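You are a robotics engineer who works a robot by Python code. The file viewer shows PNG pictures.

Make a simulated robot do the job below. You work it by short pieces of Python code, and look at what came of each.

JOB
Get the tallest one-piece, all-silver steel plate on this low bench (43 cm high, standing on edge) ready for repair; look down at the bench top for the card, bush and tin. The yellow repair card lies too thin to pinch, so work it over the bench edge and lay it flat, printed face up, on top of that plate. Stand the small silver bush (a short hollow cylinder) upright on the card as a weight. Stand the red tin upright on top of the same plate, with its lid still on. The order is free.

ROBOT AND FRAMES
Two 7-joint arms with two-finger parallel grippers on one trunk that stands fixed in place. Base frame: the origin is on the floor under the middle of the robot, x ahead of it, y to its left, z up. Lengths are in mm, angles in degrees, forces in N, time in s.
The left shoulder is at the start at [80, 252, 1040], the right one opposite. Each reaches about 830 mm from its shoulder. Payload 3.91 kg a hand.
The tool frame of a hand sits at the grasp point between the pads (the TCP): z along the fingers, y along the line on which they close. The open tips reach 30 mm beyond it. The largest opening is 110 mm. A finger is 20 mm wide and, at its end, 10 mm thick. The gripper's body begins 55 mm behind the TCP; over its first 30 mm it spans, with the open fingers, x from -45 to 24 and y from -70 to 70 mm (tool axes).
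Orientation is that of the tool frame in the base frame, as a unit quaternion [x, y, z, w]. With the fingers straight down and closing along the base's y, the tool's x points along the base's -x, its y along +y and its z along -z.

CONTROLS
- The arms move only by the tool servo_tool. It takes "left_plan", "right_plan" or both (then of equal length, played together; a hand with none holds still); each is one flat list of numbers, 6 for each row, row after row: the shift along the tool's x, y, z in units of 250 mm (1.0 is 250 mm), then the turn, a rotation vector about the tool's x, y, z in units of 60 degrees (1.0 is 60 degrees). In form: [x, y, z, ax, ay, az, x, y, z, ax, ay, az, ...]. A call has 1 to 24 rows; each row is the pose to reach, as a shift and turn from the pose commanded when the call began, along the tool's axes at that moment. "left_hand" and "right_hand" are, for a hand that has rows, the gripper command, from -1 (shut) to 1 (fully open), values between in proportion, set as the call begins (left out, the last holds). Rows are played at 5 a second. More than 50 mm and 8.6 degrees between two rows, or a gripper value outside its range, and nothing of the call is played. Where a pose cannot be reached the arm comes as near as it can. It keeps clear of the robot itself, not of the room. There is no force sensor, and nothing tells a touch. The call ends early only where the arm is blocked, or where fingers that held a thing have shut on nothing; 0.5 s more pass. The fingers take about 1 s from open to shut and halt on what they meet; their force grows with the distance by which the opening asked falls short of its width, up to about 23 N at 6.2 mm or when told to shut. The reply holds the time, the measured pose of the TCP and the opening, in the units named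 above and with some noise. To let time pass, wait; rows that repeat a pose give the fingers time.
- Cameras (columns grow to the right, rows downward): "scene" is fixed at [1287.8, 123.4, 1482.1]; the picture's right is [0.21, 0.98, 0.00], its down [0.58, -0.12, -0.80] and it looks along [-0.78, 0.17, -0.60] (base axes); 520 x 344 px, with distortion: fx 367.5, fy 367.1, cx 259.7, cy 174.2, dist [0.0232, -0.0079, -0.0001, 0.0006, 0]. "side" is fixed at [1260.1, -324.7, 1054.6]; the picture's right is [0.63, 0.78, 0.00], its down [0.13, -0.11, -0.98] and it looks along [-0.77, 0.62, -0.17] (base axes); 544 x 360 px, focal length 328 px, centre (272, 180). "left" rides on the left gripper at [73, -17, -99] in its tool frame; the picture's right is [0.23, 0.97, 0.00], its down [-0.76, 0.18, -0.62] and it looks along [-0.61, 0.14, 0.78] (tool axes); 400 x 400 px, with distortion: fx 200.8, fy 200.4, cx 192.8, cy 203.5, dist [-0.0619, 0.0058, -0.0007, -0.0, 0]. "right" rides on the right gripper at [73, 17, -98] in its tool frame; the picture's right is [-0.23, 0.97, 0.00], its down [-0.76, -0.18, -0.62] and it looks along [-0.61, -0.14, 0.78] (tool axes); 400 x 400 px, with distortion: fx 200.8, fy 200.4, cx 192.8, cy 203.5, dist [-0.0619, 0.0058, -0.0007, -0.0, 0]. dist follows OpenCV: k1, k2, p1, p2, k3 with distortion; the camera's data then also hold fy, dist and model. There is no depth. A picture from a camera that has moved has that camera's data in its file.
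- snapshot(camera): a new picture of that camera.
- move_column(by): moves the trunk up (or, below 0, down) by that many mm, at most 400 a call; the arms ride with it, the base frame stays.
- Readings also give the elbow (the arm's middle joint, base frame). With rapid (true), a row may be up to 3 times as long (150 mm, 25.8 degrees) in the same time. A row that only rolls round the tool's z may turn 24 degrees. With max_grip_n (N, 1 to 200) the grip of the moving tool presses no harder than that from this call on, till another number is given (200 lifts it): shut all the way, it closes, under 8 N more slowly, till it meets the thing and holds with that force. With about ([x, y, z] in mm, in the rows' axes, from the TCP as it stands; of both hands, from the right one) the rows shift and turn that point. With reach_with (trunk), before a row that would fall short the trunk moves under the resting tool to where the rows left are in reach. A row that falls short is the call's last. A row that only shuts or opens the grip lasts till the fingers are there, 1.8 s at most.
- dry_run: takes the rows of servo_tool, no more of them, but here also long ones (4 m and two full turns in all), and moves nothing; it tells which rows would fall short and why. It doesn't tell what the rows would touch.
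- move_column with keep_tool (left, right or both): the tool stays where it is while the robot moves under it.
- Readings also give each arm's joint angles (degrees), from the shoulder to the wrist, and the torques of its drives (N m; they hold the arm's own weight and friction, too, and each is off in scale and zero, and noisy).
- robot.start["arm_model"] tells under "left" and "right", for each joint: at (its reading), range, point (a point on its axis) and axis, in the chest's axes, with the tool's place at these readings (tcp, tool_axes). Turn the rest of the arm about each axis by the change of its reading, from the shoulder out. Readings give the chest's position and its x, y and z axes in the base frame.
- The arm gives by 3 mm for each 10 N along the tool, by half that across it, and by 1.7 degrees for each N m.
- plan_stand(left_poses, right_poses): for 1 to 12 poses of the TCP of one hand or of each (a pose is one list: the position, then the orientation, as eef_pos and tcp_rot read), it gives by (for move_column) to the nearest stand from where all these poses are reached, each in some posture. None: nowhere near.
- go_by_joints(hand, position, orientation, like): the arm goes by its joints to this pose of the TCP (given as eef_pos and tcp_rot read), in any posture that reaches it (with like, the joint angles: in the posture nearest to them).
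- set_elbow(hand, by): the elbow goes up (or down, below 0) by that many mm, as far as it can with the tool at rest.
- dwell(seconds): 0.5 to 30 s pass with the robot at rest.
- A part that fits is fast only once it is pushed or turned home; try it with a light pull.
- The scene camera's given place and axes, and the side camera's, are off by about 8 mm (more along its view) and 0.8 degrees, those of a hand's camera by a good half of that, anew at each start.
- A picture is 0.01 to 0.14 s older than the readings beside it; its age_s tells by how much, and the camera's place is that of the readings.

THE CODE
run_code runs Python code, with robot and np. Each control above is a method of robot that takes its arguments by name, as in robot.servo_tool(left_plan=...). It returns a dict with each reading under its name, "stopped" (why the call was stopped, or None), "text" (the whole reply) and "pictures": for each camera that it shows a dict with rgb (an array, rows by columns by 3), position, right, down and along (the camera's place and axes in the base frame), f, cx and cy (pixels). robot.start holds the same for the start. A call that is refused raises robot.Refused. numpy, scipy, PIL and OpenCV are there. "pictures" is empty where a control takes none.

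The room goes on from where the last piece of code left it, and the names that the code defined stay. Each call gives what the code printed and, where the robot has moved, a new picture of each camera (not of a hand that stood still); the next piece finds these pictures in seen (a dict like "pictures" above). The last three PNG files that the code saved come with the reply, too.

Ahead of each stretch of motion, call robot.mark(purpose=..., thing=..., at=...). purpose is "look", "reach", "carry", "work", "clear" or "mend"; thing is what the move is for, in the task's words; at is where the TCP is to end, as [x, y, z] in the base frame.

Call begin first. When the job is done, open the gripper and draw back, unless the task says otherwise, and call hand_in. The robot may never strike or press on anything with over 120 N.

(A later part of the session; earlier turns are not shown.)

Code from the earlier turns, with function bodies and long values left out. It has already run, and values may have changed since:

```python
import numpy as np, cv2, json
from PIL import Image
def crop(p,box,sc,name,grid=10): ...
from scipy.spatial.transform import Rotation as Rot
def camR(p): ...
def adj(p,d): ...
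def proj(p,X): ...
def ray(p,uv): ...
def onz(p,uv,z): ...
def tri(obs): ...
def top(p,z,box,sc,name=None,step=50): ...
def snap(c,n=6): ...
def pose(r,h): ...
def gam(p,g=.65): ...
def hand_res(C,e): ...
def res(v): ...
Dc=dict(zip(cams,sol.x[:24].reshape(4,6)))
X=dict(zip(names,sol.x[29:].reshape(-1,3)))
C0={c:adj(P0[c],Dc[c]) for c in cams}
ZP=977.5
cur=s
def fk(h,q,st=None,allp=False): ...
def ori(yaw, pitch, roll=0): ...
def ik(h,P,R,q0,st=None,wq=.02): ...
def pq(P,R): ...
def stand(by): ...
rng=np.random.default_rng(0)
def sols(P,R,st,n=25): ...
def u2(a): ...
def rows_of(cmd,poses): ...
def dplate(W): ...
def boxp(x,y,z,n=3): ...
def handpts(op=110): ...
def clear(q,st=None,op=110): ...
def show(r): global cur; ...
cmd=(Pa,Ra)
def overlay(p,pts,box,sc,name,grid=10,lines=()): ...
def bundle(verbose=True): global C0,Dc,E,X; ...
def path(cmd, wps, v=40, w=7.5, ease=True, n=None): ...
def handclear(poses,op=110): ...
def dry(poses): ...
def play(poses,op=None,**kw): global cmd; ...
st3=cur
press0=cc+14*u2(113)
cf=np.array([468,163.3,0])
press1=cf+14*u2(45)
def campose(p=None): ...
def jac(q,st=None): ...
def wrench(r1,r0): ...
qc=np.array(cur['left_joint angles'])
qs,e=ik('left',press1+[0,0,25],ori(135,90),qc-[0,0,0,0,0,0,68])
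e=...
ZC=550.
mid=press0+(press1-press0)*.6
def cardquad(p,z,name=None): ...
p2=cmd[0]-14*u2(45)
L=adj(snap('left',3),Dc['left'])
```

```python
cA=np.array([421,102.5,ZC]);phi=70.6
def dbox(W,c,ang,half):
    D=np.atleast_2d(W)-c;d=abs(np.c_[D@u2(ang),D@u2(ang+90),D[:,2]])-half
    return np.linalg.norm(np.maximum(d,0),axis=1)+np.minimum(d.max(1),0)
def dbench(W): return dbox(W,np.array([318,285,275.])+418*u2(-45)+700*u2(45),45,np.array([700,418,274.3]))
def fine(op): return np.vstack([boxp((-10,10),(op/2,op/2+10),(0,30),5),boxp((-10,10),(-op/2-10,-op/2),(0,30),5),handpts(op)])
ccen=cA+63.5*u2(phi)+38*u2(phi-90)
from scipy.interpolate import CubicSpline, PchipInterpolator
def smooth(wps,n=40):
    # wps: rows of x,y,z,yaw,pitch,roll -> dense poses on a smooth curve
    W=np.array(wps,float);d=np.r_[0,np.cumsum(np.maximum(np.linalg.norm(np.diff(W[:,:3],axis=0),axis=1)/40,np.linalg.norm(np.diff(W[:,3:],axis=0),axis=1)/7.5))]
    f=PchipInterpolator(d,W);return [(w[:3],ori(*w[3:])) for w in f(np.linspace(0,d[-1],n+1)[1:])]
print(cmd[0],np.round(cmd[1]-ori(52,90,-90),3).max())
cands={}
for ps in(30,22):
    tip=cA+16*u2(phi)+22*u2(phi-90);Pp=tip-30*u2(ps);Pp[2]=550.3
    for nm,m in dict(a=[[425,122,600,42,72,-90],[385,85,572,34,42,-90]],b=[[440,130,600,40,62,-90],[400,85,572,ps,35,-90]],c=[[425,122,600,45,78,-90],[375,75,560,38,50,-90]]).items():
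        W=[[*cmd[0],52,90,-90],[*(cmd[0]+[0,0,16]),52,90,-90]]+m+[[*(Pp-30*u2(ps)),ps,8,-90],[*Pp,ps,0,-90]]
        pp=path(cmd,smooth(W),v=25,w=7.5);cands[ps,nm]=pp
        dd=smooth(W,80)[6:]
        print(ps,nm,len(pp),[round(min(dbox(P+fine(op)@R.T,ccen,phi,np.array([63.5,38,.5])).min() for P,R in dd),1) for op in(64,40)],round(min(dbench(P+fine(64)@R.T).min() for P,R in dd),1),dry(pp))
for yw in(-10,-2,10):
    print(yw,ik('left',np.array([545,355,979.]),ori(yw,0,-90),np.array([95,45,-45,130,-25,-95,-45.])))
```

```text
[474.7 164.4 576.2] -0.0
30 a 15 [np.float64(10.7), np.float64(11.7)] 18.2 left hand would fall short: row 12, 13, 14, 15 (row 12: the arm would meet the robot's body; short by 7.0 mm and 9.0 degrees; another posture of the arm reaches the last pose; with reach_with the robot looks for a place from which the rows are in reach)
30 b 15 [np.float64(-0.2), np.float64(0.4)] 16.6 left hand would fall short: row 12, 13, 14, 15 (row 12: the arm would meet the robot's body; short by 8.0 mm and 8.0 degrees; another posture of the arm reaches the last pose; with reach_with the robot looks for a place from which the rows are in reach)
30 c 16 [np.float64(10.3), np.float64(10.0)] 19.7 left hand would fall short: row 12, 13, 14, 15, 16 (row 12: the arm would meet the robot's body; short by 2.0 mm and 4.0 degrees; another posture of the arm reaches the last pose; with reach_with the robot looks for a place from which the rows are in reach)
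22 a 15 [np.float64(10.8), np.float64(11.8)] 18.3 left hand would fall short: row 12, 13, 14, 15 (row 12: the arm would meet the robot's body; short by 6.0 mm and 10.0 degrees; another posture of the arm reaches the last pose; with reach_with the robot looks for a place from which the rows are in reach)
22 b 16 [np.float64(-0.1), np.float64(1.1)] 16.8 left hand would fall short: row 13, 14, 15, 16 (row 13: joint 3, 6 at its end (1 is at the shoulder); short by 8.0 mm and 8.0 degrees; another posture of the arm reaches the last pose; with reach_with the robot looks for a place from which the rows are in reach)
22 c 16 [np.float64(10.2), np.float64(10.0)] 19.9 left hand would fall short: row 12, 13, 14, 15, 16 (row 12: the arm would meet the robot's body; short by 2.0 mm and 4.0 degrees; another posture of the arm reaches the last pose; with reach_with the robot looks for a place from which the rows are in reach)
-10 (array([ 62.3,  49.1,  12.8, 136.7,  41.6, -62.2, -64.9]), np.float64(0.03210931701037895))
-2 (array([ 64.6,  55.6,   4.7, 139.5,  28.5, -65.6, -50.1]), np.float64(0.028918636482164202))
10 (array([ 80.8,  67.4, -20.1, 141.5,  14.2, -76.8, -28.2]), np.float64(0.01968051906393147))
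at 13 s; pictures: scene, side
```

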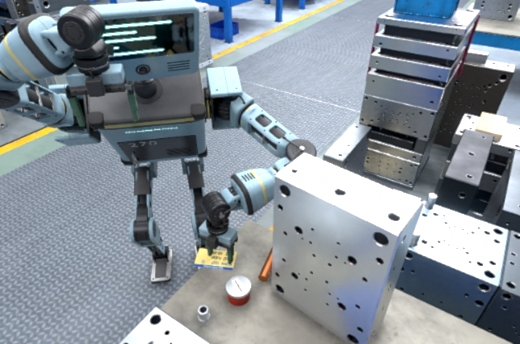

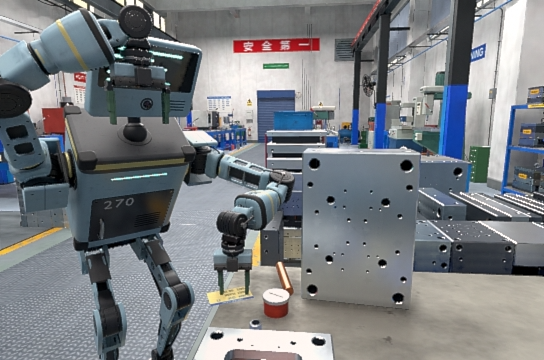

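```python
import time
def simq(poses,q=None,st=None):
    q=np.array(cur['left_joint angles']) if q is None else q;out=[]
    for P,R in poses:
        q,e=ik('left',P,R,q,st);out.append(np.r_[q,e,fk('left',q,st,True)[2][3]])
    return np.array(out)
print(simq(cands[30,'a']))
t0=time.time();good=[]
for it in range(60):
    if time.time()-t0>45: break
    ps=rng.choice([10,15,20,25,30]);tip=cA+16*u2(phi)+22*u2(phi-90);Pp=tip-30*u2(ps);Pp[2]=550.3
    m=[[425+rng.uniform(-10,15),115+rng.uniform(-25,10),598,rng.uniform(15,55),rng.uniform(65,88),-90+rng.uniform(-15,15)],[385+rng.uniform(-10,25),75+rng.uniform(-35,15),rng.uniform(535,575),rng.uniform(-5,45),rng.uniform(30,55),-90+rng.uniform(-20,20)]]
    W=[[*cmd[0],52,90,-90],[*(cmd[0]+[0,0,16]),52,90,-90]]+m+[[*(Pp-28*u2(ps)),ps+rng.uniform(-10,5),rng.uniform(0,15),-90],[*Pp,ps,0,-90]]
    pp=path(cmd,smooth(W),v=25,w=7.5);t=dry(pp)
    print(ps,np.round(m).tolist(),t[:90])
    if t.startswith('every'): good.append((ps,W,pp))
```

```text
left hand would fall short: row 13, 14, 15, 16 (row 13: joint 3, 6 at its end (1 is at the
20 [[429.0, 96.0, 598.0, 30.0, 72.0, -76.0], [398.0, 85.0, 547.0, 16.0, 44.0, -96.0]] left hand would fall short: row 15, 16, 17, 18 (row 15: joint 3, 6 at its end (1 is at the
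25 [[423.0, 90.0, 598.0, 34.0, 79.0, -102.0], [383.0, 80.0, 569.0, 14.0, 50.0, -99.0]] left hand would fall short: row 15, 16, 17, 18 (row 15: joint 3, 6 at its end (1 is at the
10 [[426.0, 113.0, 598.0, 16.0, 69.0, -96.0], [399.0, 75.0, 562.0, 33.0, 32.0, -106.0]] left hand would fall short: row 15, 16, 17, 18, 19, 20 (row 15: the arm would meet the rob
25 [[428.0, 112.0, 598.0, 18.0, 83.0, -101.0], [399.0, 60.0, 555.0, 29.0, 39.0, -108.0]] left hand would fall short: row 14, 15, 16, 17, 18 (row 14: the arm would meet the robot's
20 [[434.0, 109.0, 598.0, 48.0, 78.0, -101.0], [397.0, 49.0, 568.0, 29.0, 53.0, -85.0]] left hand would fall short: row 15, 16, 17, 18 (row 15: joint 3, 6 at its end (1 is at the
20 [[433.0, 102.0, 598.0, 41.0, 87.0, -84.0], [388.0, 86.0, 568.0, 38.0, 33.0, -98.0]] left hand would fall short: row 14, 15, 16, 17, 18 (row 14: the arm would meet the robot's
25 [[417.0, 114.0, 598.0, 47.0, 80.0, -95.0], [395.0, 41.0, 558.0, 38.0, 32.0, -95.0]] left hand would fall short: row 13, 14, 15, 16, 17, 18 (row 13: the arm would meet the rob
25 [[436.0, 107.0, 598.0, 32.0, 79.0, -79.0], [385.0, 53.0, 537.0, 8.0, 32.0, -108.0]] every row is in reach
10 [[417.0, 122.0, 598.0, 21.0, 67.0, -76.0], [398.0, 76.0, 558.0, -1.0, 51.0, -93.0]] every row is in reach
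30 [[428.0, 110.0, 598.0, 36.0, 79.0, -79.0], [393.0, 59.0, 545.0, 10.0, 44.0, -78.0]] every row is in reach
10 [[420.0, 93.0, 598.0, 28.0, 81.0, -87.0], [398.0, 63.0, 539.0, 10.0, 43.0, -90.0]] every row is in reach
30 [[436.0, 99.0, 598.0, 53.0, 68.0, -82.0], [376.0, 52.0, 570.0, 13.0, 53.0, -73.0]] left hand would fall short: row 17, 18, 19, 20, 21 (row 17: the arm would meet the robot's
20 [[436.0, 106.0, 598.0, 20.0, 85.0, -81.0], [380.0, 83.0, 556.0, 32.0, 37.0, -101.0]] left hand would fall short: row 17, 18, 19, 20, 21 (row 17: the arm would meet the robot's
15 [[424.0, 120.0, 598.0, 34.0, 73.0, -95.0], [404.0, 63.0, 573.0, 11.0, 49.0, -99.0]] left hand would fall short: row 13, 14, 15, 16, 17 (row 13: joint 3, 6 at its end (1 is at
10 [[418.0, 99.0, 598.0, 50.0, 72.0, -90.0], [379.0, 68.0, 539.0, 2.0, 50.0, -100.0]] every row is in reach
30 [[416.0, 119.0, 598.0, 31.0, 85.0, -83.0], [382.0, 44.0, 542.0, 20.0, 39.0, -77.0]] left hand would fall short: row 15, 16, 17, 18, 19 (row 15: the arm would meet the robot's
10 [[425.0, 116.0, 598.0, 43.0, 81.0, -82.0], [389.0, 46.0, 568.0, 12.0, 47.0, -70.0]] left hand would fall short: row 15, 16, 17, 18, 19 (row 15: joint 3, 6 at its end (1 is at
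25 [[430.0, 93.0, 598.0, 50.0, 87.0, -104.0], [380.0, 82.0, 562.0, 44.0, 49.0, -86.0]] left hand would fall short: row 15, 16, 17, 18, 19, 20 (row 15: the arm would meet the rob
10 [[435.0, 103.0, 598.0, 19.0, 78.0, -94.0], [396.0, 41.0, 542.0, 22.0, 45.0, -107.0]] left hand would fall short: row 15, 16, 17, 18, 19 (row 15: joint 3, 6 at its end (1 is at
15 [[428.0, 122.0, 598.0, 43.0, 70.0, -76.0], [387.0, 81.0, 553.0, 34.0, 53.0, -74.0]] left hand would fall short: row 13, 14, 15, 16, 17 (row 13: joint 3, 6 at its end (1 is at
15 [[438.0, 95.0, 598.0, 25.0, 80.0, -83.0], [377.0, 53.0, 550.0, 37.0, 30.0, -74.0]] left hand would fall short: row 14, 15, 16, 17, 18, 19, 20 (row 14: the arm would meet the
10 [[417.0, 109.0, 598.0, 24.0, 81.0, -80.0], [384.0, 83.0, 542.0, 19.0, 33.0, -98.0]] left hand would fall short: row 16, 17, 18, 19, 20 (row 16: joint 3, 6 at its end (1 is at
30 [[423.0, 109.0, 598.0, 41.0, 83.0, -96.0], [377.0, 52.0, 557.0, 39.0, 46.0, -86.0]] left hand would fall short: row 13, 14, 15, 16, 17, 18 (row 13: the arm would meet the rob
30 [[424.0, 124.0, 598.0, 22.0, 67.0, -96.0], [397.0, 53.0, 563.0, 30.0, 41.0, -77.0]] left hand would fall short: row 13, 14, 15, 16, 17 (row 13: the arm would meet the robot's
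15 [[429.0, 93.0, 598.0, 29.0, 78.0, -76.0], [402.0, 64.0, 543.0, 8.0, 31.0, -87.0]] every row is in reach
25 [[425.0, 102.0, 598.0, 17.0, 88.0, -103.0], [376.0, 51.0, 540.0, 35.0, 34.0, -96.0]] left hand would fall short: row 15, 16, 17, 18, 19, 20 (row 15: the arm would meet the rob
20 [[423.0, 120.0, 598.0, 53.0, 82.0, -97.0], [392.0, 79.0, 563.0, 36.0, 44.0, -84.0]] left hand would fall short: row 15, 16, 17, 18, 19 (row 15: joint 3, 6 at its end (1 is at
30 [[415.0, 117.0, 598.0, 15.0, 79.0, -87.0], [379.0, 70.0, 565.0, 22.0, 47.0, -82.0]] left hand would fall short: row 16, 17, 18, 19 (row 16: the arm would meet the robot's bod
25 [[423.0, 110.0, 598.0, 19.0, 88.0, -85.0], [391.0, 68.0, 536.0, 7.0, 54.0, -107.0]] every row is in reach
15 [[436.0, 120.0, 598.0, 45.0, 73.0, -88.0], [403.0, 47.0, 538.0, 18.0, 38.0, -110.0]] left hand would fall short: row 12, 13, 14, 15, 16 (row 12: joint 3, 6 at its end (1 is at
25 [[437.0, 102.0, 598.0, 42.0, 78.0, -96.0], [391.0, 58.0, 545.0, -1.0, 31.0, -101.0]] every row is in reach
30 [[424.0, 98.0, 598.0, 15.0, 66.0, -75.0], [384.0, 42.0, 560.0, 23.0, 40.0, -81.0]] left hand would fall short: row 16, 17, 18, 19, 20 (row 16: the arm would meet the robot's
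10 [[424.0, 108.0, 598.0, 24.0, 69.0, -93.0], [399.0, 41.0, 541.0, 35.0, 38.0, -88.0]] left hand would fall short: row 14, 15, 16, 17, 18, 19 (row 14: the arm would meet the rob
30 [[420.0, 106.0, 598.0, 36.0, 68.0, -91.0], [402.0, 75.0, 550.0, 20.0, 50.0, -99.0]] left hand would fall short: row 13, 14, 15, 16 (row 13: joint 3, 6 at its end (1 is at the
10 [[437.0, 121.0, 598.0, 34.0, 66.0, -83.0], [403.0, 88.0, 536.0, 36.0, 38.0, -83.0]] left hand would fall short: row 13, 14, 15, 16, 17 (row 13: joint 3, 6 at its end (1 is at
10 [[416.0, 94.0, 598.0, 34.0, 82.0, -77.0], [405.0, 89.0, 553.0, 15.0, 45.0, -82.0]] every row is in reach
30 [[438.0, 105.0, 598.0, 46.0, 88.0, -103.0], [400.0, 85.0, 571.0, 39.0, 37.0, -94.0]] left hand would fall short: row 15, 16, 17, 18 (row 15: the arm would meet the robot's bod
10 [[432.0, 117.0, 598.0, 21.0, 85.0, -90.0], [408.0, 84.0, 573.0, 4.0, 51.0, -75.0]] every row is in reach
15 [[424.0, 111.0, 598.0, 21.0, 88.0, -83.0], [387.0, 86.0, 563.0, 12.0, 53.0, -97.0]] every row is in reach
15 [[418.0, 92.0, 598.0, 41.0, 87.0, -103.0], [402.0, 51.0, 569.0, -4.0, 35.0, -71.0]] every row is in reach
25 [[415.0, 104.0, 598.0, 32.0, 77.0, -85.0], [380.0, 56.0, 537.0, 45.0, 41.0, -83.0]] left hand would fall short: row 13, 14, 15, 16, 17, 18 (row 13: the arm would meet the rob
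15 [[415.0, 114.0, 598.0, 55.0, 67.0, -100.0], [403.0, 72.0, 573.0, 13.0, 41.0, -99.0]] left hand would fall short: row 15, 16, 17, 18, 19 (row 15: joint 3, 6 at its end (1 is at
10 [[424.0, 113.0, 598.0, 52.0, 84.0, -102.0], [405.0, 80.0, 554.0, 23.0, 41.0, -108.0]] left hand would fall short: row 15, 16, 17, 18, 19 (row 15: joint 3, 6 at its end (1 is at
15 [[417.0, 109.0, 598.0, 40.0, 84.0, -88.0], [382.0, 88.0, 547.0, 31.0, 47.0, -73.0]] left hand would fall short: row 14, 15, 16, 17, 18 (row 14: joint 3, 6 at its end (1 is at
20 [[416.0, 113.0, 598.0, 15.0, 66.0, -104.0], [395.0, 79.0, 538.0, 11.0, 39.0, -74.0]] every row is in reach
20 [[432.0, 114.0, 598.0, 43.0, 77.0, -91.0], [409.0, 69.0, 551.0, -0.0, 35.0, -71.0]] every row is in reach
30 [[417.0, 114.0, 598.0, 24.0, 80.0, -99.0], [389.0, 56.0, 545.0, 34.0, 38.0, -73.0]] left hand would fall short: row 13, 14, 15, 16, 17 (row 13: the arm would meet the robot's
10 [[422.0, 124.0, 598.0, 17.0, 84.0, -100.0], [393.0, 88.0, 540.0, 14.0, 43.0, -84.0]] every row is in reach
10 [[438.0, 90.0, 598.0, 54.0, 68.0, -98.0], [401.0, 78.0, 556.0, -4.0, 36.0, -102.0]] every row is in reach
10 [[438.0, 104.0, 598.0, 52.0, 81.0, -87.0], [391.0, 62.0, 548.0, 9.0, 42.0, -94.0]] left hand would fall short: row 15, 16, 17, 18, 19 (row 15: joint 3, 6 at its end (1 is at
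25 [[439.0, 110.0, 598.0, 28.0, 84.0, -90.0], [404.0, 48.0, 541.0, 7.0, 52.0, -79.0]] every row is in reach
at 13 s; pictures: scene, side
```

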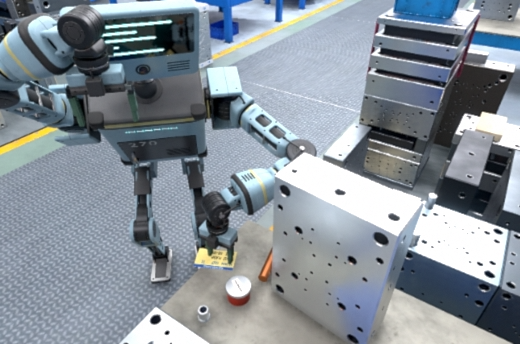

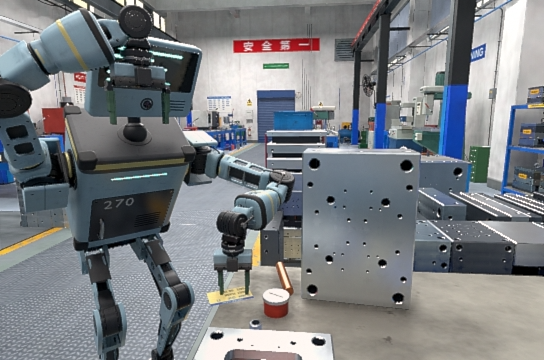

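```python
ps=27;tip=cA+16*u2(phi)+22*u2(phi-90);Pp=tip-30*u2(ps);Pp[2]=550.3
W=[[*cmd[0],52,90,-90],[*(cmd[0]+[0,0,16]),52,90,-90],[425,118,600,22,78,-90],[388,80,552,3,45,-90],[*(Pp-26*u2(ps)),14,10,-90],[*Pp,ps,0,-90]]
sm=smooth(W[1:],60)
pp=[(cmd[0]+[0,0,6],cmd[1]),(cmd[0]+[0,0,16],cmd[1])]+path((cmd[0]+[0,0,16],cmd[1]),sm,v=25,w=8)
print(len(pp),dry(pp))
Qs=simq(pp)
for (P,R),q in zip(pp,Qs):
    pts=fk('left',q[:7],None,True)[2]
    print(P,[round(dbox(P+fine(op)@R.T,ccen,phi,np.array([63.5,38,.5])).min()) for op in(64,40)],round(dbench(P+fine(64)@R.T).min()),round(dbench(np.linspace(pts[3],pts[5],10)).min()),q)
```

```text
19 every row is in reach
[474.7 164.4 582.2] [2, 2] 3 223 [110.4  40.6 -92.7 112.2  70.2 -81.5  35.4   0.  361.  446.1 827.5]
[474.7 164.4 592.2] [12, 12] 13 233 [111.3  40.9 -92.1 113.   71.2 -82.5  35.6   0.  361.7 447.3 832.1]
[468.5 158.8 594.4] [13, 14] 15 235 [111.8  40.2 -92.7 114.4  70.6 -83.1  33.9   0.  364.3 444.2 833. ]
[456.3 147.6 597.6] [15, 16] 20 238 [112.6  38.7 -94.2 117.2  68.7 -84.3  31.    0.  370.3 436.6 834.6]
[444.3 136.5 599.3] [16, 16] 23 241 [113.4  36.8 -96.1 120.2  65.5 -85.7  29.    0.  376.8 427.3 835.5]
[432.6 125.4 599.9] [17, 16] 26 246 [114.   34.6 -98.4 123.4  61.2 -87.2  28.1   0.  383.6 416.4 835.4]
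[421.3 114.4 599.2] [23, 17] 30 248 [ 114.3   32.  -101.1  126.6   55.4  -89.2   28.2    0.   390.3  403.4  833.7]
[411.1 103.9 590.7] [23, 19] 30 241 [ 113.6   29.  -105.1  128.9   47.2  -91.3   29.4    0.   395.7  388.1  826.5]
[402.   94.6 578.3] [15, 9] 33 229 [ 112.3   25.8 -109.9  130.3   37.4  -93.7   31.1    0.   399.1  371.7  815.3]
[394.5  86.8 565.4] [7, 1] 41 215 [ 110.6   22.5 -115.3  130.6   27.1  -96.7   33.1    0.   400.6  354.7  802.4]
[389.3  81.3 555.1] [5, 5] 48 200 [ 108.9   19.3 -120.8  129.9   17.  -100.5   35.5    0.   400.5  337.8  789.4]
[388.1  80.  551.8] [8, 7] 52 189 [ 107.4   16.4 -125.3  128.6    8.6 -105.9   38.2    0.   399.5  322.4  778.4]
[388.9  80.5 551.2] [11, 8] 55 178 [ 105.6   13.4 -128.8  126.2    2.  -112.2   40.7    0.   397.2  306.7  767.1]
[390.4  81.3 550.8] [16, 7] 57 136 [  89.9   19.7 -117.6  122.7  -19.9 -115.    23.6    0.   342.5  339.5  701.8]
[392.6  82.4 550.5] [20, 9] 57 112 [  80.5   20.9 -111.2  118.3  -34.9 -115.    16.     0.   305.   344.9  668.9]
[395.7  84.1 550.3] [24, 13] 57 102 [  74.1   20.3 -106.7  113.   -46.1 -115.    12.4    0.   278.5  340.7  648.6]
[401.9  87.3 550.3] [28, 16] 53 101 [  68.8   18.9 -101.4  107.2  -55.1 -115.    10.2    0.   256.1  332.1  633. ]
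[413.8  93.4 550.3] [31, 19] 37 103 [  64.4   16.7  -94.6  101.2  -61.5 -115.     8.5    0.   237.9  319.3  621. ]
[420.3  96.7 550.3] [31, 19] 29 104 [  62.5   15.4  -91.1   98.1  -64.4 -115.     7.9    0.   230.2  311.3  616. ]
at 13 s; pictures: scene, side
```

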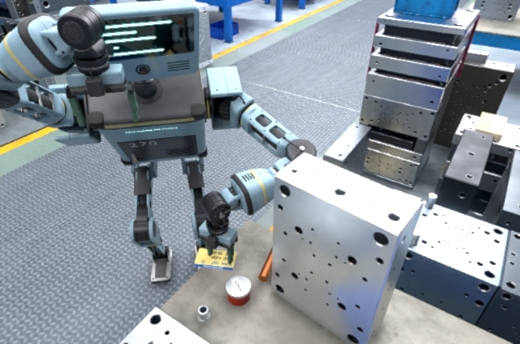

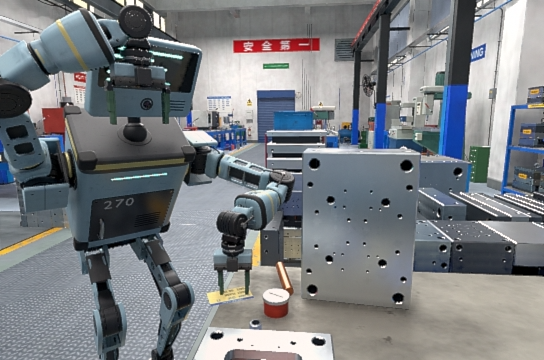

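```python
W=[[*(cmd[0]+[0,0,16]),52,90,-90],[420,113,600,22,78,-90],[378,72,552,2,45,-90],[*(Pp-30*u2(ps)),13,10,-90],[*Pp,ps,0,-90]]
sm=smooth(W,60)
pp=[(cmd[0]+[0,0,6],cmd[1]),(cmd[0]+[0,0,16],cmd[1])]+path((cmd[0]+[0,0,16],cmd[1]),sm,v=25,w=8)
t=dry(pp);print(len(pp),t,[round(dbox(P+fine(64)@R.T,ccen,phi,np.array([63.5,38,.5])).min()) for P,R in pp])
if t.startswith('every'):
    robot.mark(purpose='reach',thing='yellow repair card',at=Pp.round().tolist())
    r=play(pp[:-3]);rest=pp[-3:]
    L=adj(snap('left',3),Dc['left'])
    top(adj(snap('scene',4),Dc['scene']),ZC,(380,600,50,280),3.5,'a.png',20)
```

```text
19 every row is in reach [2, 12, 13, 15, 16, 20, 27, 22, 14, 10, 15, 18, 19, 20, 22, 25, 28, 31, 31]
t 16.6 stop None pos [391.9  83.9 551.4] open 64.0 q [73.8, 20.3, -107.5, 113.2, -47.5, -115.1, 12.1] tq [9.01, -1.02, 2.54, 5.85, -0.9, -0.17, -0.01] elb [279.3, 342.2, 647.3] chest [92.1, 1.8, 932.6]
  err [0.2 2.1 1.1] [-0.05, -0.06, -0.18]
["left joints allow a turn about the tool's z of: [180.0, -180.0]"]
at 17 s; pictures: scene, left, side, a.png
```

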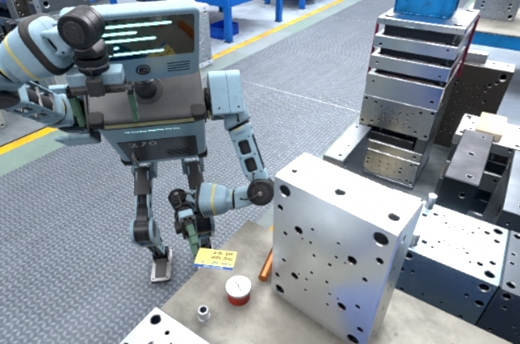

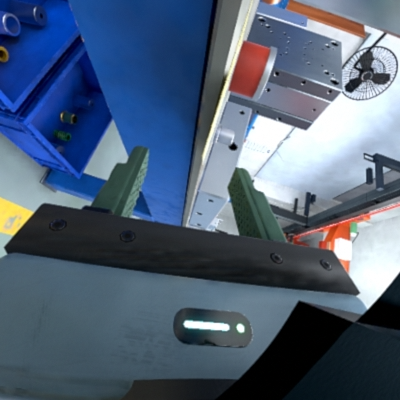

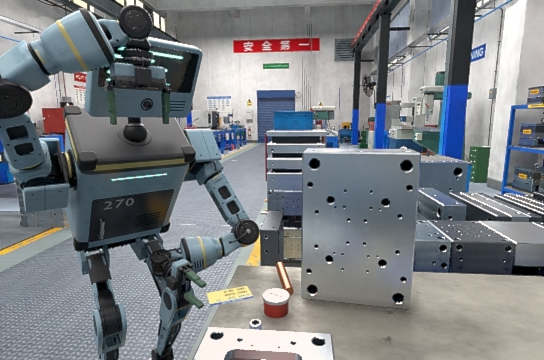

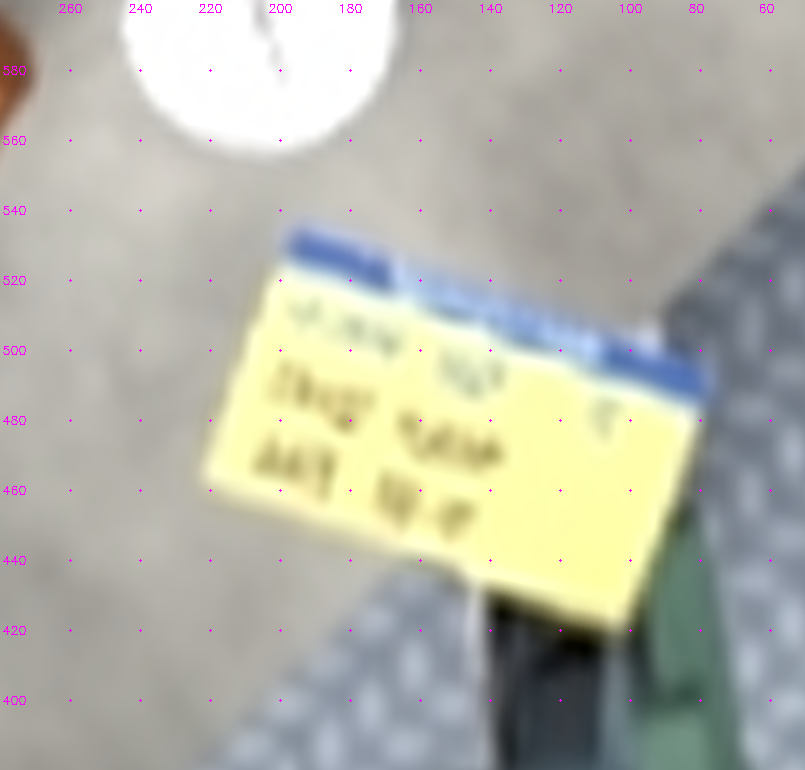

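```python
S4={c:snap(c,6) for c in ('left','scene','side')};L4=adj(S4['left'],Dc['left'])
def level(p,target,half=(70,45),sc=9,name='a.png',lines=(),step=10):
    # view re-drawn on the upright plane through target that faces the camera
    target=np.array(target,float);d=target-p['position'];d[2]=0;d/=np.linalg.norm(d);rt=np.array([d[1],-d[0],0])
    a=np.arange(-half[0],half[0],1/sc);b=np.arange(half[1],-half[1],-1/sc);A,B=np.meshgrid(a,b)
    uv=proj(p,target+A.ravel()[:,None]*rt+B.ravel()[:,None]*np.array([0,0,1.])).astype(np.float32).reshape(*A.shape,2)
    im=cv2.remap(np.ascontiguousarray(p['rgb']),uv[...,0],uv[...,1],cv2.INTER_CUBIC)
    for z in range(-half[1]//step*step+step,half[1],step):
        cv2.putText(im,str(round(target[2]+z)),(2,int((half[1]-z)*sc)+4),0,.4,(255,0,255),1)
        for x in range(-half[0]//step*step+step,half[0],step): cv2.circle(im,(int((x+half[0])*sc),int((half[1]-z)*sc)),2 if x==0 else 1,(255,0,255),-1)
    for Ln in lines:
        V=np.array(Ln)-p['position'];V=p['position']+V*(((target-p['position'])@d)/(V@d))[:,None]-target
        U=np.c_[(V@rt+half[0])*sc,(half[1]-V[:,2])*sc].round().astype(np.int32);cv2.polylines(im,[U],False,(0,255,0),1)
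    Image.fromarray(im).save(name);return im
def circ(c,r,z): a=np.linspace(0,2*np.pi,60);return np.c_[c[0]+r*np.cos(a),c[1]+r*np.sin(a),np.full(60,z)]
tin=X['tin'];bush=X['bush']
level(L4,[*tin[:2],570],name='a.png',lines=[circ(tin,36.5,594.5),circ(tin,33,549.3)])
level(L4,[*bush[:2],570],half=(50,40),name='b.png',lines=[circ(bush,14.5,583)])
cq=[cA,cA+127*u2(phi),cA+127*u2(phi)+76*u2(phi-90),cA+76*u2(phi-90),cA]
level(L4,[450,110,550],half=(90,40),sc=7,name='c.png',lines=[cq]);print(L4['position'])
```

```text
[274.1 130.7 556.8]
at 17 s; pictures: a.png, b.png, c.png
```

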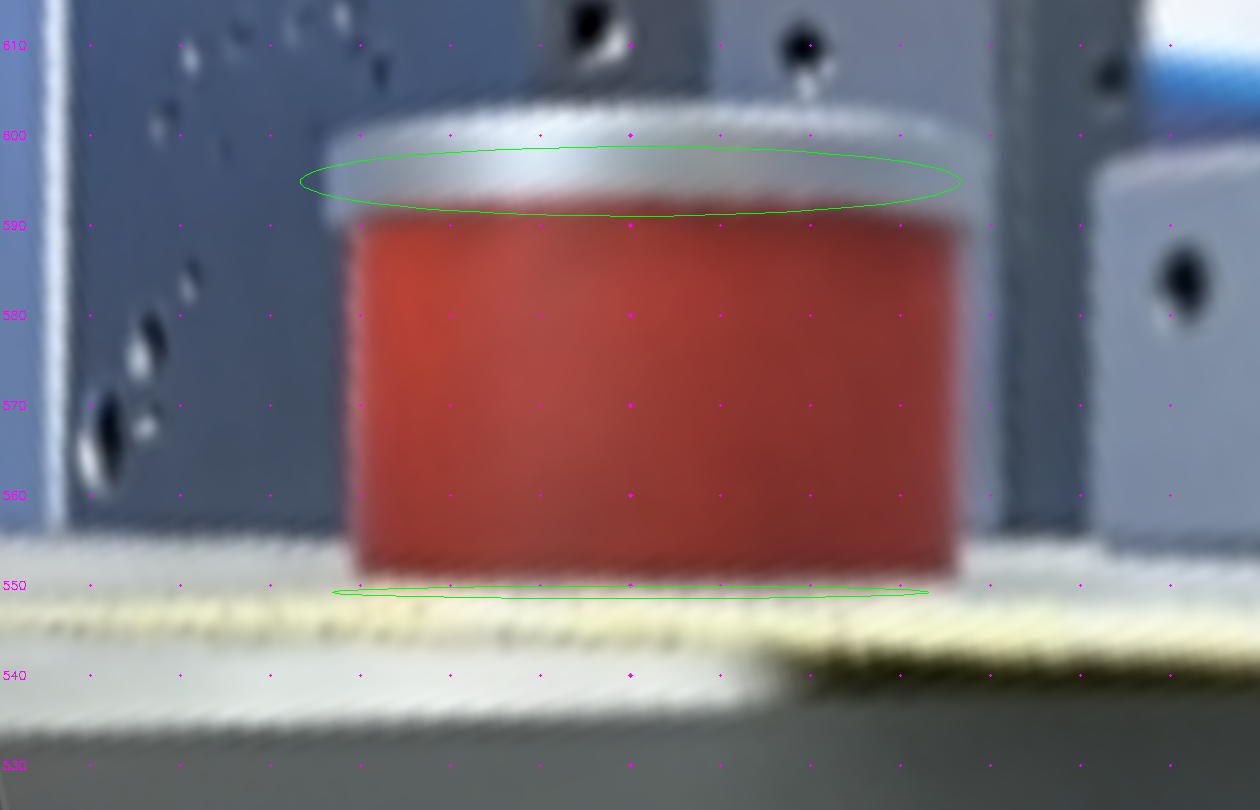

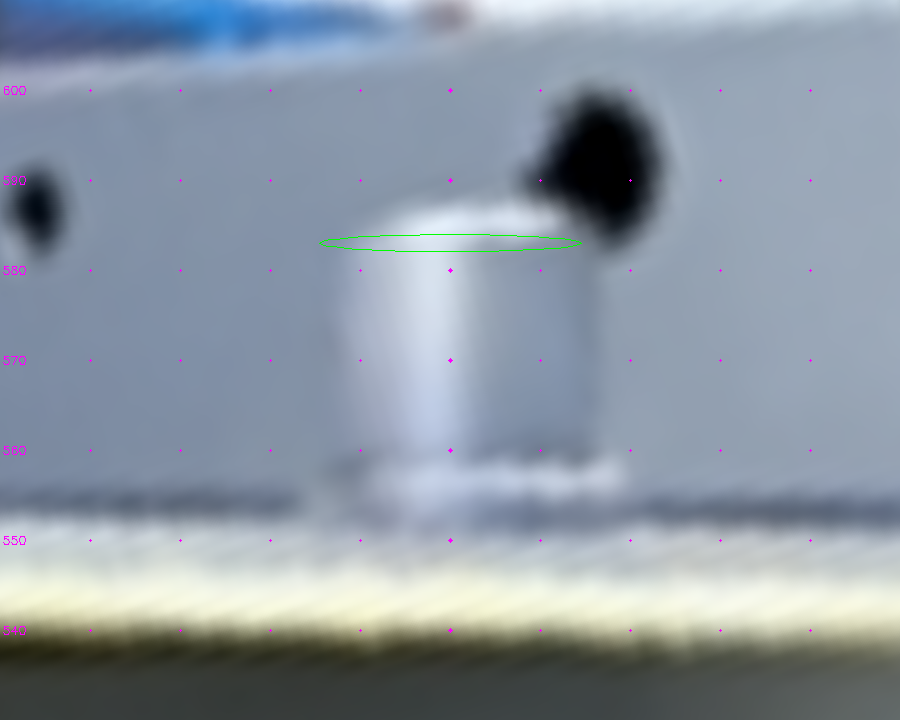

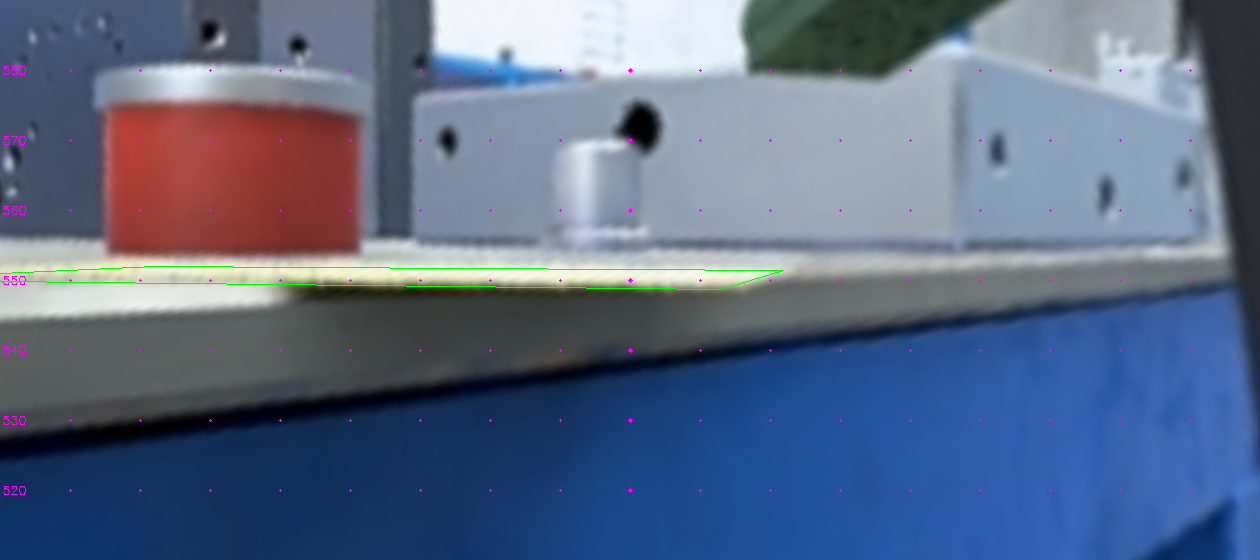

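```python
Rp=ori(ps,0,-90)
r=play(path(cmd,[(Pp,Rp)],v=9,w=4),op=22)
P,R=pose(r,'left')
if abs(P[2]-550.3)<2 and r['stopped'] is None:
    r=play([cmd],op=0)
S5={c:snap(c,4) for c in ('left','scene','side')};L5=adj(S5['left'],Dc['left']);print(campose(S5['left'])[0])
level(L5,[450,110,550],half=(90,40),sc=7,name='c.png',lines=[cq])
top(adj(S5['scene'],Dc['scene']),ZC,(380,600,50,280),3.5,'a.png',20)
```

```text
t 18.3 stop None pos [418.9  96.5 550.5] open 22.3 q [62.3, 15.3, -91.1, 98.4, -64.4, -115.2, 7.8] tq [7.8, -3.07, 2.45, 5.97, -0.82, -0.27, -0.1] elb [227.4, 310.7, 613.7] chest [92.0, 1.8, 933.1]
  err [-1.4 -0.2  0.2] [-0.18, 0.02, 0.0]
["left joints allow a turn about the tool's z of: [180.0, -170.0]"]
t 18.8 stop None pos [418.8  96.5 550.4] open 0.0 q [62.3, 15.3, -91.1, 98.3, -64.4, -115.3, 7.8] tq [8.85, -3.46, 2.11, 6.17, -0.9, -0.17, -0.04] elb [227.4, 310.7, 613.7] chest [92.0, 1.8, 933.1]
  err [-1.5 -0.2  0.1] [-0.18, 0.02, 0.0]
["left joints allow a turn about the tool's z of: [180.0, -170.0]"]
[418.   97.7 550. ]
at 19 s; pictures: scene, left, side, c.png, a.png
```

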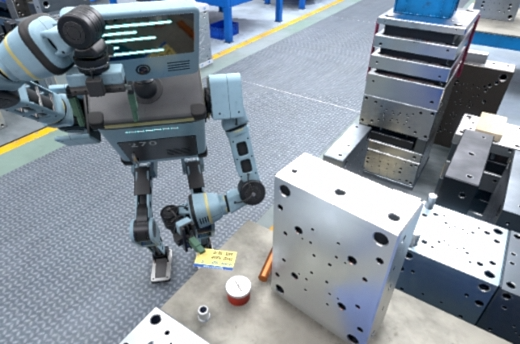

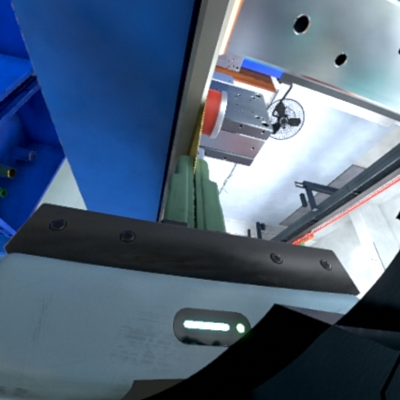

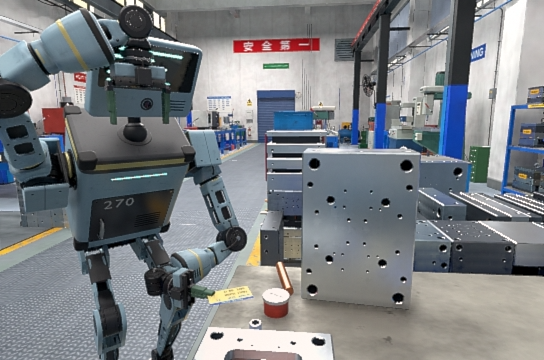

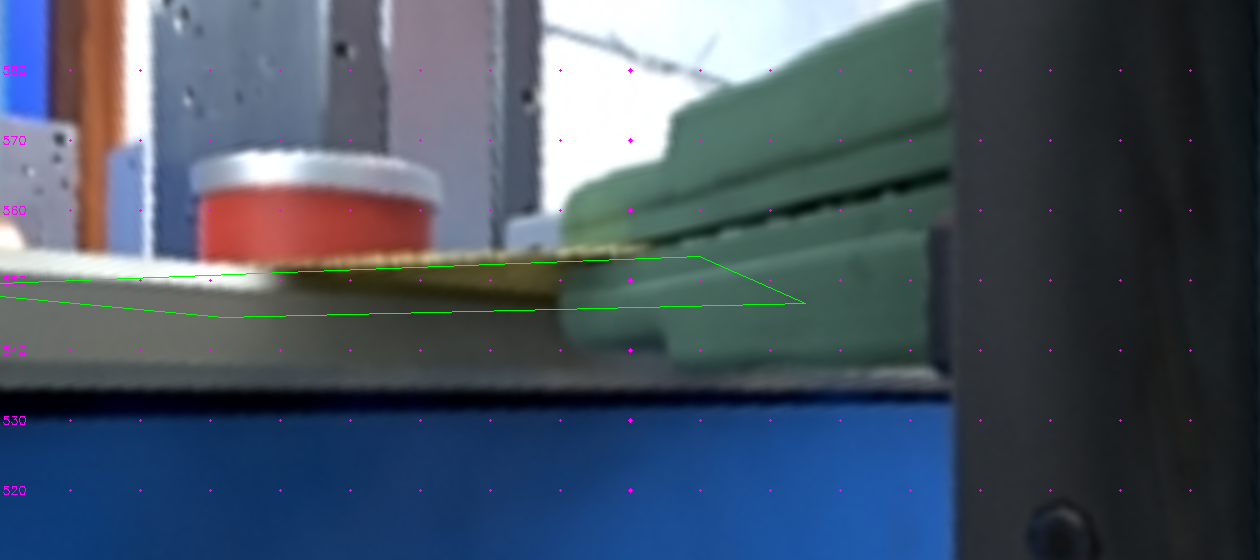

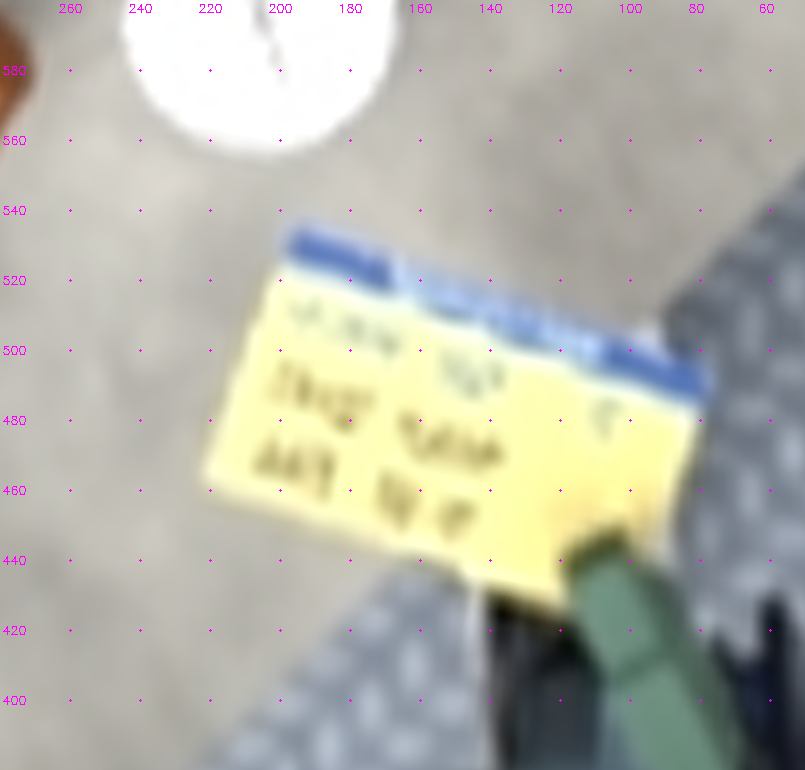

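```python
Pg=np.array([418.6,96.9,550.2]);cardT=(np.array(cq[:4])-Pg)@Rp;print(cardT)
pn=(X['T1']+X['T2'])/2;pn[2]=ZP;PA=38.4;pu=u2(PA);pv=u2(PA+90)
yl=ps+PA-phi;Rl=ori(yl,0,-90)
Pl=pn+(63.5-31)*pu-Rl@cardT.mean(0);print(yl,Pl)
cardpts=np.array([cardT[0]+a*(cardT[1]-cardT[0])+b*(cardT[3]-cardT[0]) for a in np.linspace(0,1,9) for b in np.linspace(0,1,6)])
Ph=Pl+[0,0,25]-6*pu
C={}
C['a']=[[*cmd[0],ps,0,-90],[424,100,600,24,0,-90],[480,120,740,8,0,-90],[545,150,900,-3,0,-90],[555,215,1030,yl,0,-90],[548,300,1035,yl,0,-90],[*Ph,yl,0,-90]]
C['b']=[[*cmd[0],ps,0,-90],[424,100,600,24,0,-90],[480,130,740,8,0,-90],[555,175,900,-5,0,-90],[560,235,1020,yl,0,-90],[545,310,1022,yl,0,-90],[*Ph,yl,0,-90]]
for k,W in C.items():
    pp=path(cmd,smooth(W,60),v=38,w=7);print(k,len(pp),dry(pp+[(Pl,Rl)]))
    for (P,R),q in zip(pp+[(Pl,Rl)],simq(pp+[(Pl,Rl)])):
        print(P,round(dplate(P+cardpts@R.T).min()),round(dplate(P+fine(0)@R.T).min()),round(clear(q[:7],None,0)[1]),q)
```

```text
[[  3.9  -0.2   4.7]
 [ 91.5  -0.2  96.7]
 [ 36.4  -0.2 149.1]
 [-51.1  -0.2  57.1]]
-5.199999999999989 [536.5 353.9 977.7]
a 19 every row is in reach
[421.   97.7 569.1] 132 253 268 [  62.8   16.3  -90.6  102.4  -65.6 -115.     4.3    0.   233.6  318.8  617.8]
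[424.9 100.6 606.4] 129 249 253 [  65.4   18.8  -90.8  110.7  -65.6 -114.9   -1.5    0.   245.6  332.9  626.6]
[434.9 104.7 642.4] 123 239 236 [  68.6   21.7  -90.3  118.3  -63.9 -113.    -6.1    0.   259.9  349.3  638.7]
[449.8 109.7 676.6] 117 225 219 [  72.2   25.   -88.9  124.9  -60.2 -109.7   -9.4    0.   274.7  367.2  654.2]
[466.4 115.1 710. ] 106 211 204 [  75.9   28.2  -86.6  130.4  -55.  -105.9  -11.9    0.   288.8  384.7  672.1]
[481.7 120.6 744. ] 94 198 191 [  79.7   30.9  -83.4  135.   -48.8 -102.8  -14.3    0.   301.7  399.3  690.7]
[497.2 125.9 777.9] 81 186 179 [  83.6   33.2  -79.3  138.3  -41.6 -100.   -16.4    0.   314.   411.5  710.4]
[513.8 131.2 811.3] 71 174 168 [ 87.6  35.4 -74.7 140.3 -33.3 -96.8 -18.    0.  325.2 422.9 731.7]
[529.2 137.3 845.1] 67 162 157 [ 91.8  37.4 -69.8 141.3 -24.6 -93.8 -19.5   0.  334.6 433.6 754. ]
[541.1 144.8 880. ] 64 152 149 [ 96.   39.2 -64.8 141.8 -15.8 -91.5 -21.1   0.  342.1 443.2 776.6]
[546.8 154.5 915.9] 59 141 143 [100.2  40.7 -60.  142.2  -7.3 -90.7 -23.    0.  348.1 451.3 799.1]
[550.  165.3 951.8] 52 130 139 [104.4  42.1 -55.3 142.    1.1 -90.3 -25.    0.  352.2 458.6 821.5]
[552.6 178.7 987. ] 45 117 137 [108.5  43.7 -50.6 141.    9.2 -89.5 -27.    0.  352.7 467.2 843.4]
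[ 554.5  198.  1019. ] 52 103 140 [111.7  46.5 -46.  139.5  17.  -87.4 -29.1   0.  346.1 480.3 862.7]
[ 554.4  231.9 1031.9] 54 81 150 [110.9  53.1 -41.5 139.   23.  -82.  -30.2   0.  318.3 508.1 870.6]
[ 551.6  269.4 1034.3] 57 64 158 [107.8  61.6 -37.3 139.   27.9 -74.6 -30.3   0.  277.6 537.9 876.3]
[ 546.8  306.7 1034.1] 56 51 156 [104.   71.3 -34.  138.5  32.  -65.6 -29.3   0.  228.4 563.6 888.6]
[ 537.3  337.4 1015.4] 38 29 152 [ 98.5  83.4 -34.5 139.7  30.1 -54.2 -22.4   0.  167.1 582.4 912.4]
[ 531.8  350.2 1002.7] 25 17 153 [ 96.2  89.5 -36.6 140.5  26.4 -48.6 -16.8   0.  138.1 586.4 928.5]
[536.5 353.9 977.7] 0 5 147 [ 93.2  91.1 -40.  140.6  18.2 -45.9 -10.9   0.  131.6 586.9 930.7]
b 19 every row is in reach
[421.   97.5 568.3] 132 253 268 [  62.8   16.3  -90.6  102.2  -65.5 -115.     4.5    0.   233.5  318.4  617.7]
[424.6 100.4 604.2] 129 249 254 [  65.2   18.7  -90.8  110.2  -65.6 -115.    -1.1    0.   244.9  332.1  626. ]
[433.3 105.6 638.8] 123 239 238 [  68.2   21.6  -90.4  117.7  -64.2 -113.3   -5.6    0.   258.   348.6  637.5]
[446.9 112.7 671.5] 115 225 222 [  71.5   25.1  -89.2  124.4  -60.9 -110.3   -8.8    0.   271.5  367.7  652.5]
[462.4 120.6 703.2] 104 209 209 [  75.    28.7  -87.1  130.1  -56.1 -106.6  -11.1    0.   284.   387.6  670.2]
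[477.7 128.7 734.9] 90 194 198 [  78.6   32.2  -84.2  134.9  -50.2 -103.   -12.9    0.   295.   405.9  689.5]
[493.2 136.5 766.6] 74 179 188 [ 82.4  35.4 -80.5 138.5 -43.2 -99.5 -14.4   0.  304.9 422.4 710.1]
[511.  144.  797.1] 60 164 178 [ 86.3  38.7 -76.2 140.7 -34.9 -95.  -15.1   0.  312.8 439.3 733.2]
[528.9 152.1 827.5] 53 149 170 [ 90.4  42.  -71.7 141.6 -26.1 -90.1 -15.6   0.  318.1 455.6 757.5]
[544.4 161.2 858.8] 52 136 162 [ 94.5  45.1 -67.3 141.8 -17.3 -85.7 -16.4   0.  321.1 470.  781.7]
[554.  172.1 891.8] 50 123 155 [ 98.7  47.6 -63.2 141.8  -8.9 -83.  -17.7   0.  322.8 481.5 804.6]
[556.6 183.6 926. ] 43 111 152 [103.   49.3 -59.3 142.1  -1.  -82.9 -19.5   0.  324.8 489.4 826.1]
[558.1 194.7 960.3] 36 100 149 [107.4  50.7 -55.6 141.7   6.7 -82.8 -21.4   0.  325.9 495.7 847.1]
[559.3 208.4 993.7] 30 87 149 [111.5  52.4 -51.9 140.4  14.3 -82.  -23.5   0.  323.2 503.2 867.1]
[ 560.   232.3 1019.4] 42 72 151 [113.8  56.5 -48.3 139.   21.2 -78.7 -25.4   0.  307.2 518.8 882.6]
[ 555.1  268.  1021.4] 44 54 155 [111.7  64.9 -45.4 139.4  25.2 -71.6 -25.2   0.  266.4 546.  889.6]
[ 546.8  303.1 1022. ] 44 43 154 [109.5  74.2 -43.3 139.6  28.8 -63.4 -24.    0.  218.4 568.3 901.8]
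[ 537.1  335.9 1012.5] 35 27 152 [106.6  84.5 -43.8 140.   28.7 -53.6 -20.2   0.  164.2 583.  919. ]
[ 531.8  350.2 1002.7] 25 17 153 [104.9  89.6 -45.4 140.5  26.3 -48.5 -16.7   0.  137.9 586.4 929.1]
[536.5 353.9 977.7] 0 5 147 [102.   90.9 -48.7 140.6  18.4 -45.9 -11.2   0.  131.8 586.9 929.5]
at 19 s; pictures: scene, side
```

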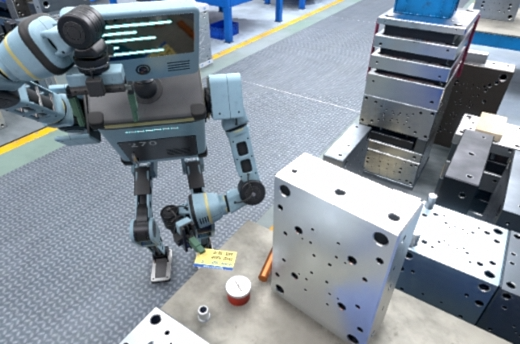

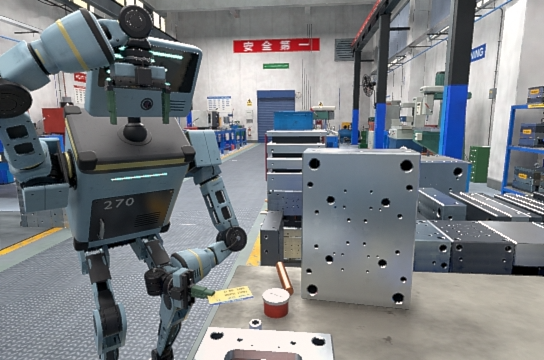

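```python
pp=path(cmd,smooth(C['a'],60),v=38,w=7)
robot.mark(purpose='carry',thing='yellow repair card',at=Pl.round().tolist())
r=play([(cmd[0]+[0,0,6],cmd[1])]+pp[:13]+[((pp[12][0]+pp[13][0])/2,pp[13][1])])
S6={c:snap(c,5) for c in ('left','scene','side')};L6=adj(S6['left'],Dc['left']);P,R=pose(cur,'left')
cw=P+cardT[[0,1,2,3,0]]@R.T
tq=[X[k] for k in('T1','T2','T4','T3','T1')]
level(L6,[610,300,ZP],half=(150,60),sc=5,name='c.png',lines=[cw,tq]);print(L6['position'])
top(adj(S6['scene'],Dc['scene']),P[2],(500,740,120,360),3.5,'a.png',20);print(cw)
overlay(adj(S6['side'],Dc['side']),[],(230,110,340,175),10,'b.png',lines=[cw])
```

```text
t 22.2 stop None pos [ 552.8  186.7 1004.4] open 0.0 q [97.5, 33.9, -32.9, 140.3, 9.6, -91.2, -43.8] tq [15.07, 2.23, 4.16, 0.31, -0.79, 0.71, -0.06] elb [359.0, 422.7, 789.4] chest [91.1, 0.4, 933.3]
  err [-0.7 -1.6  1.4] [0.01, 0.11, -0.19]
["left joints allow a turn about the tool's z of: [180.0, -130.0]"]
[454.6 266.8 989.4]
[[ 557.8  190.2 1004.2]
 [ 657.4  268.9 1004. ]
 [ 704.6  209.3 1003.9]
 [ 605.   130.5 1004.1]
 [ 557.8  190.2 1004.2]]
at 22 s; pictures: scene, left, side, c.png, a.png, b.png
```

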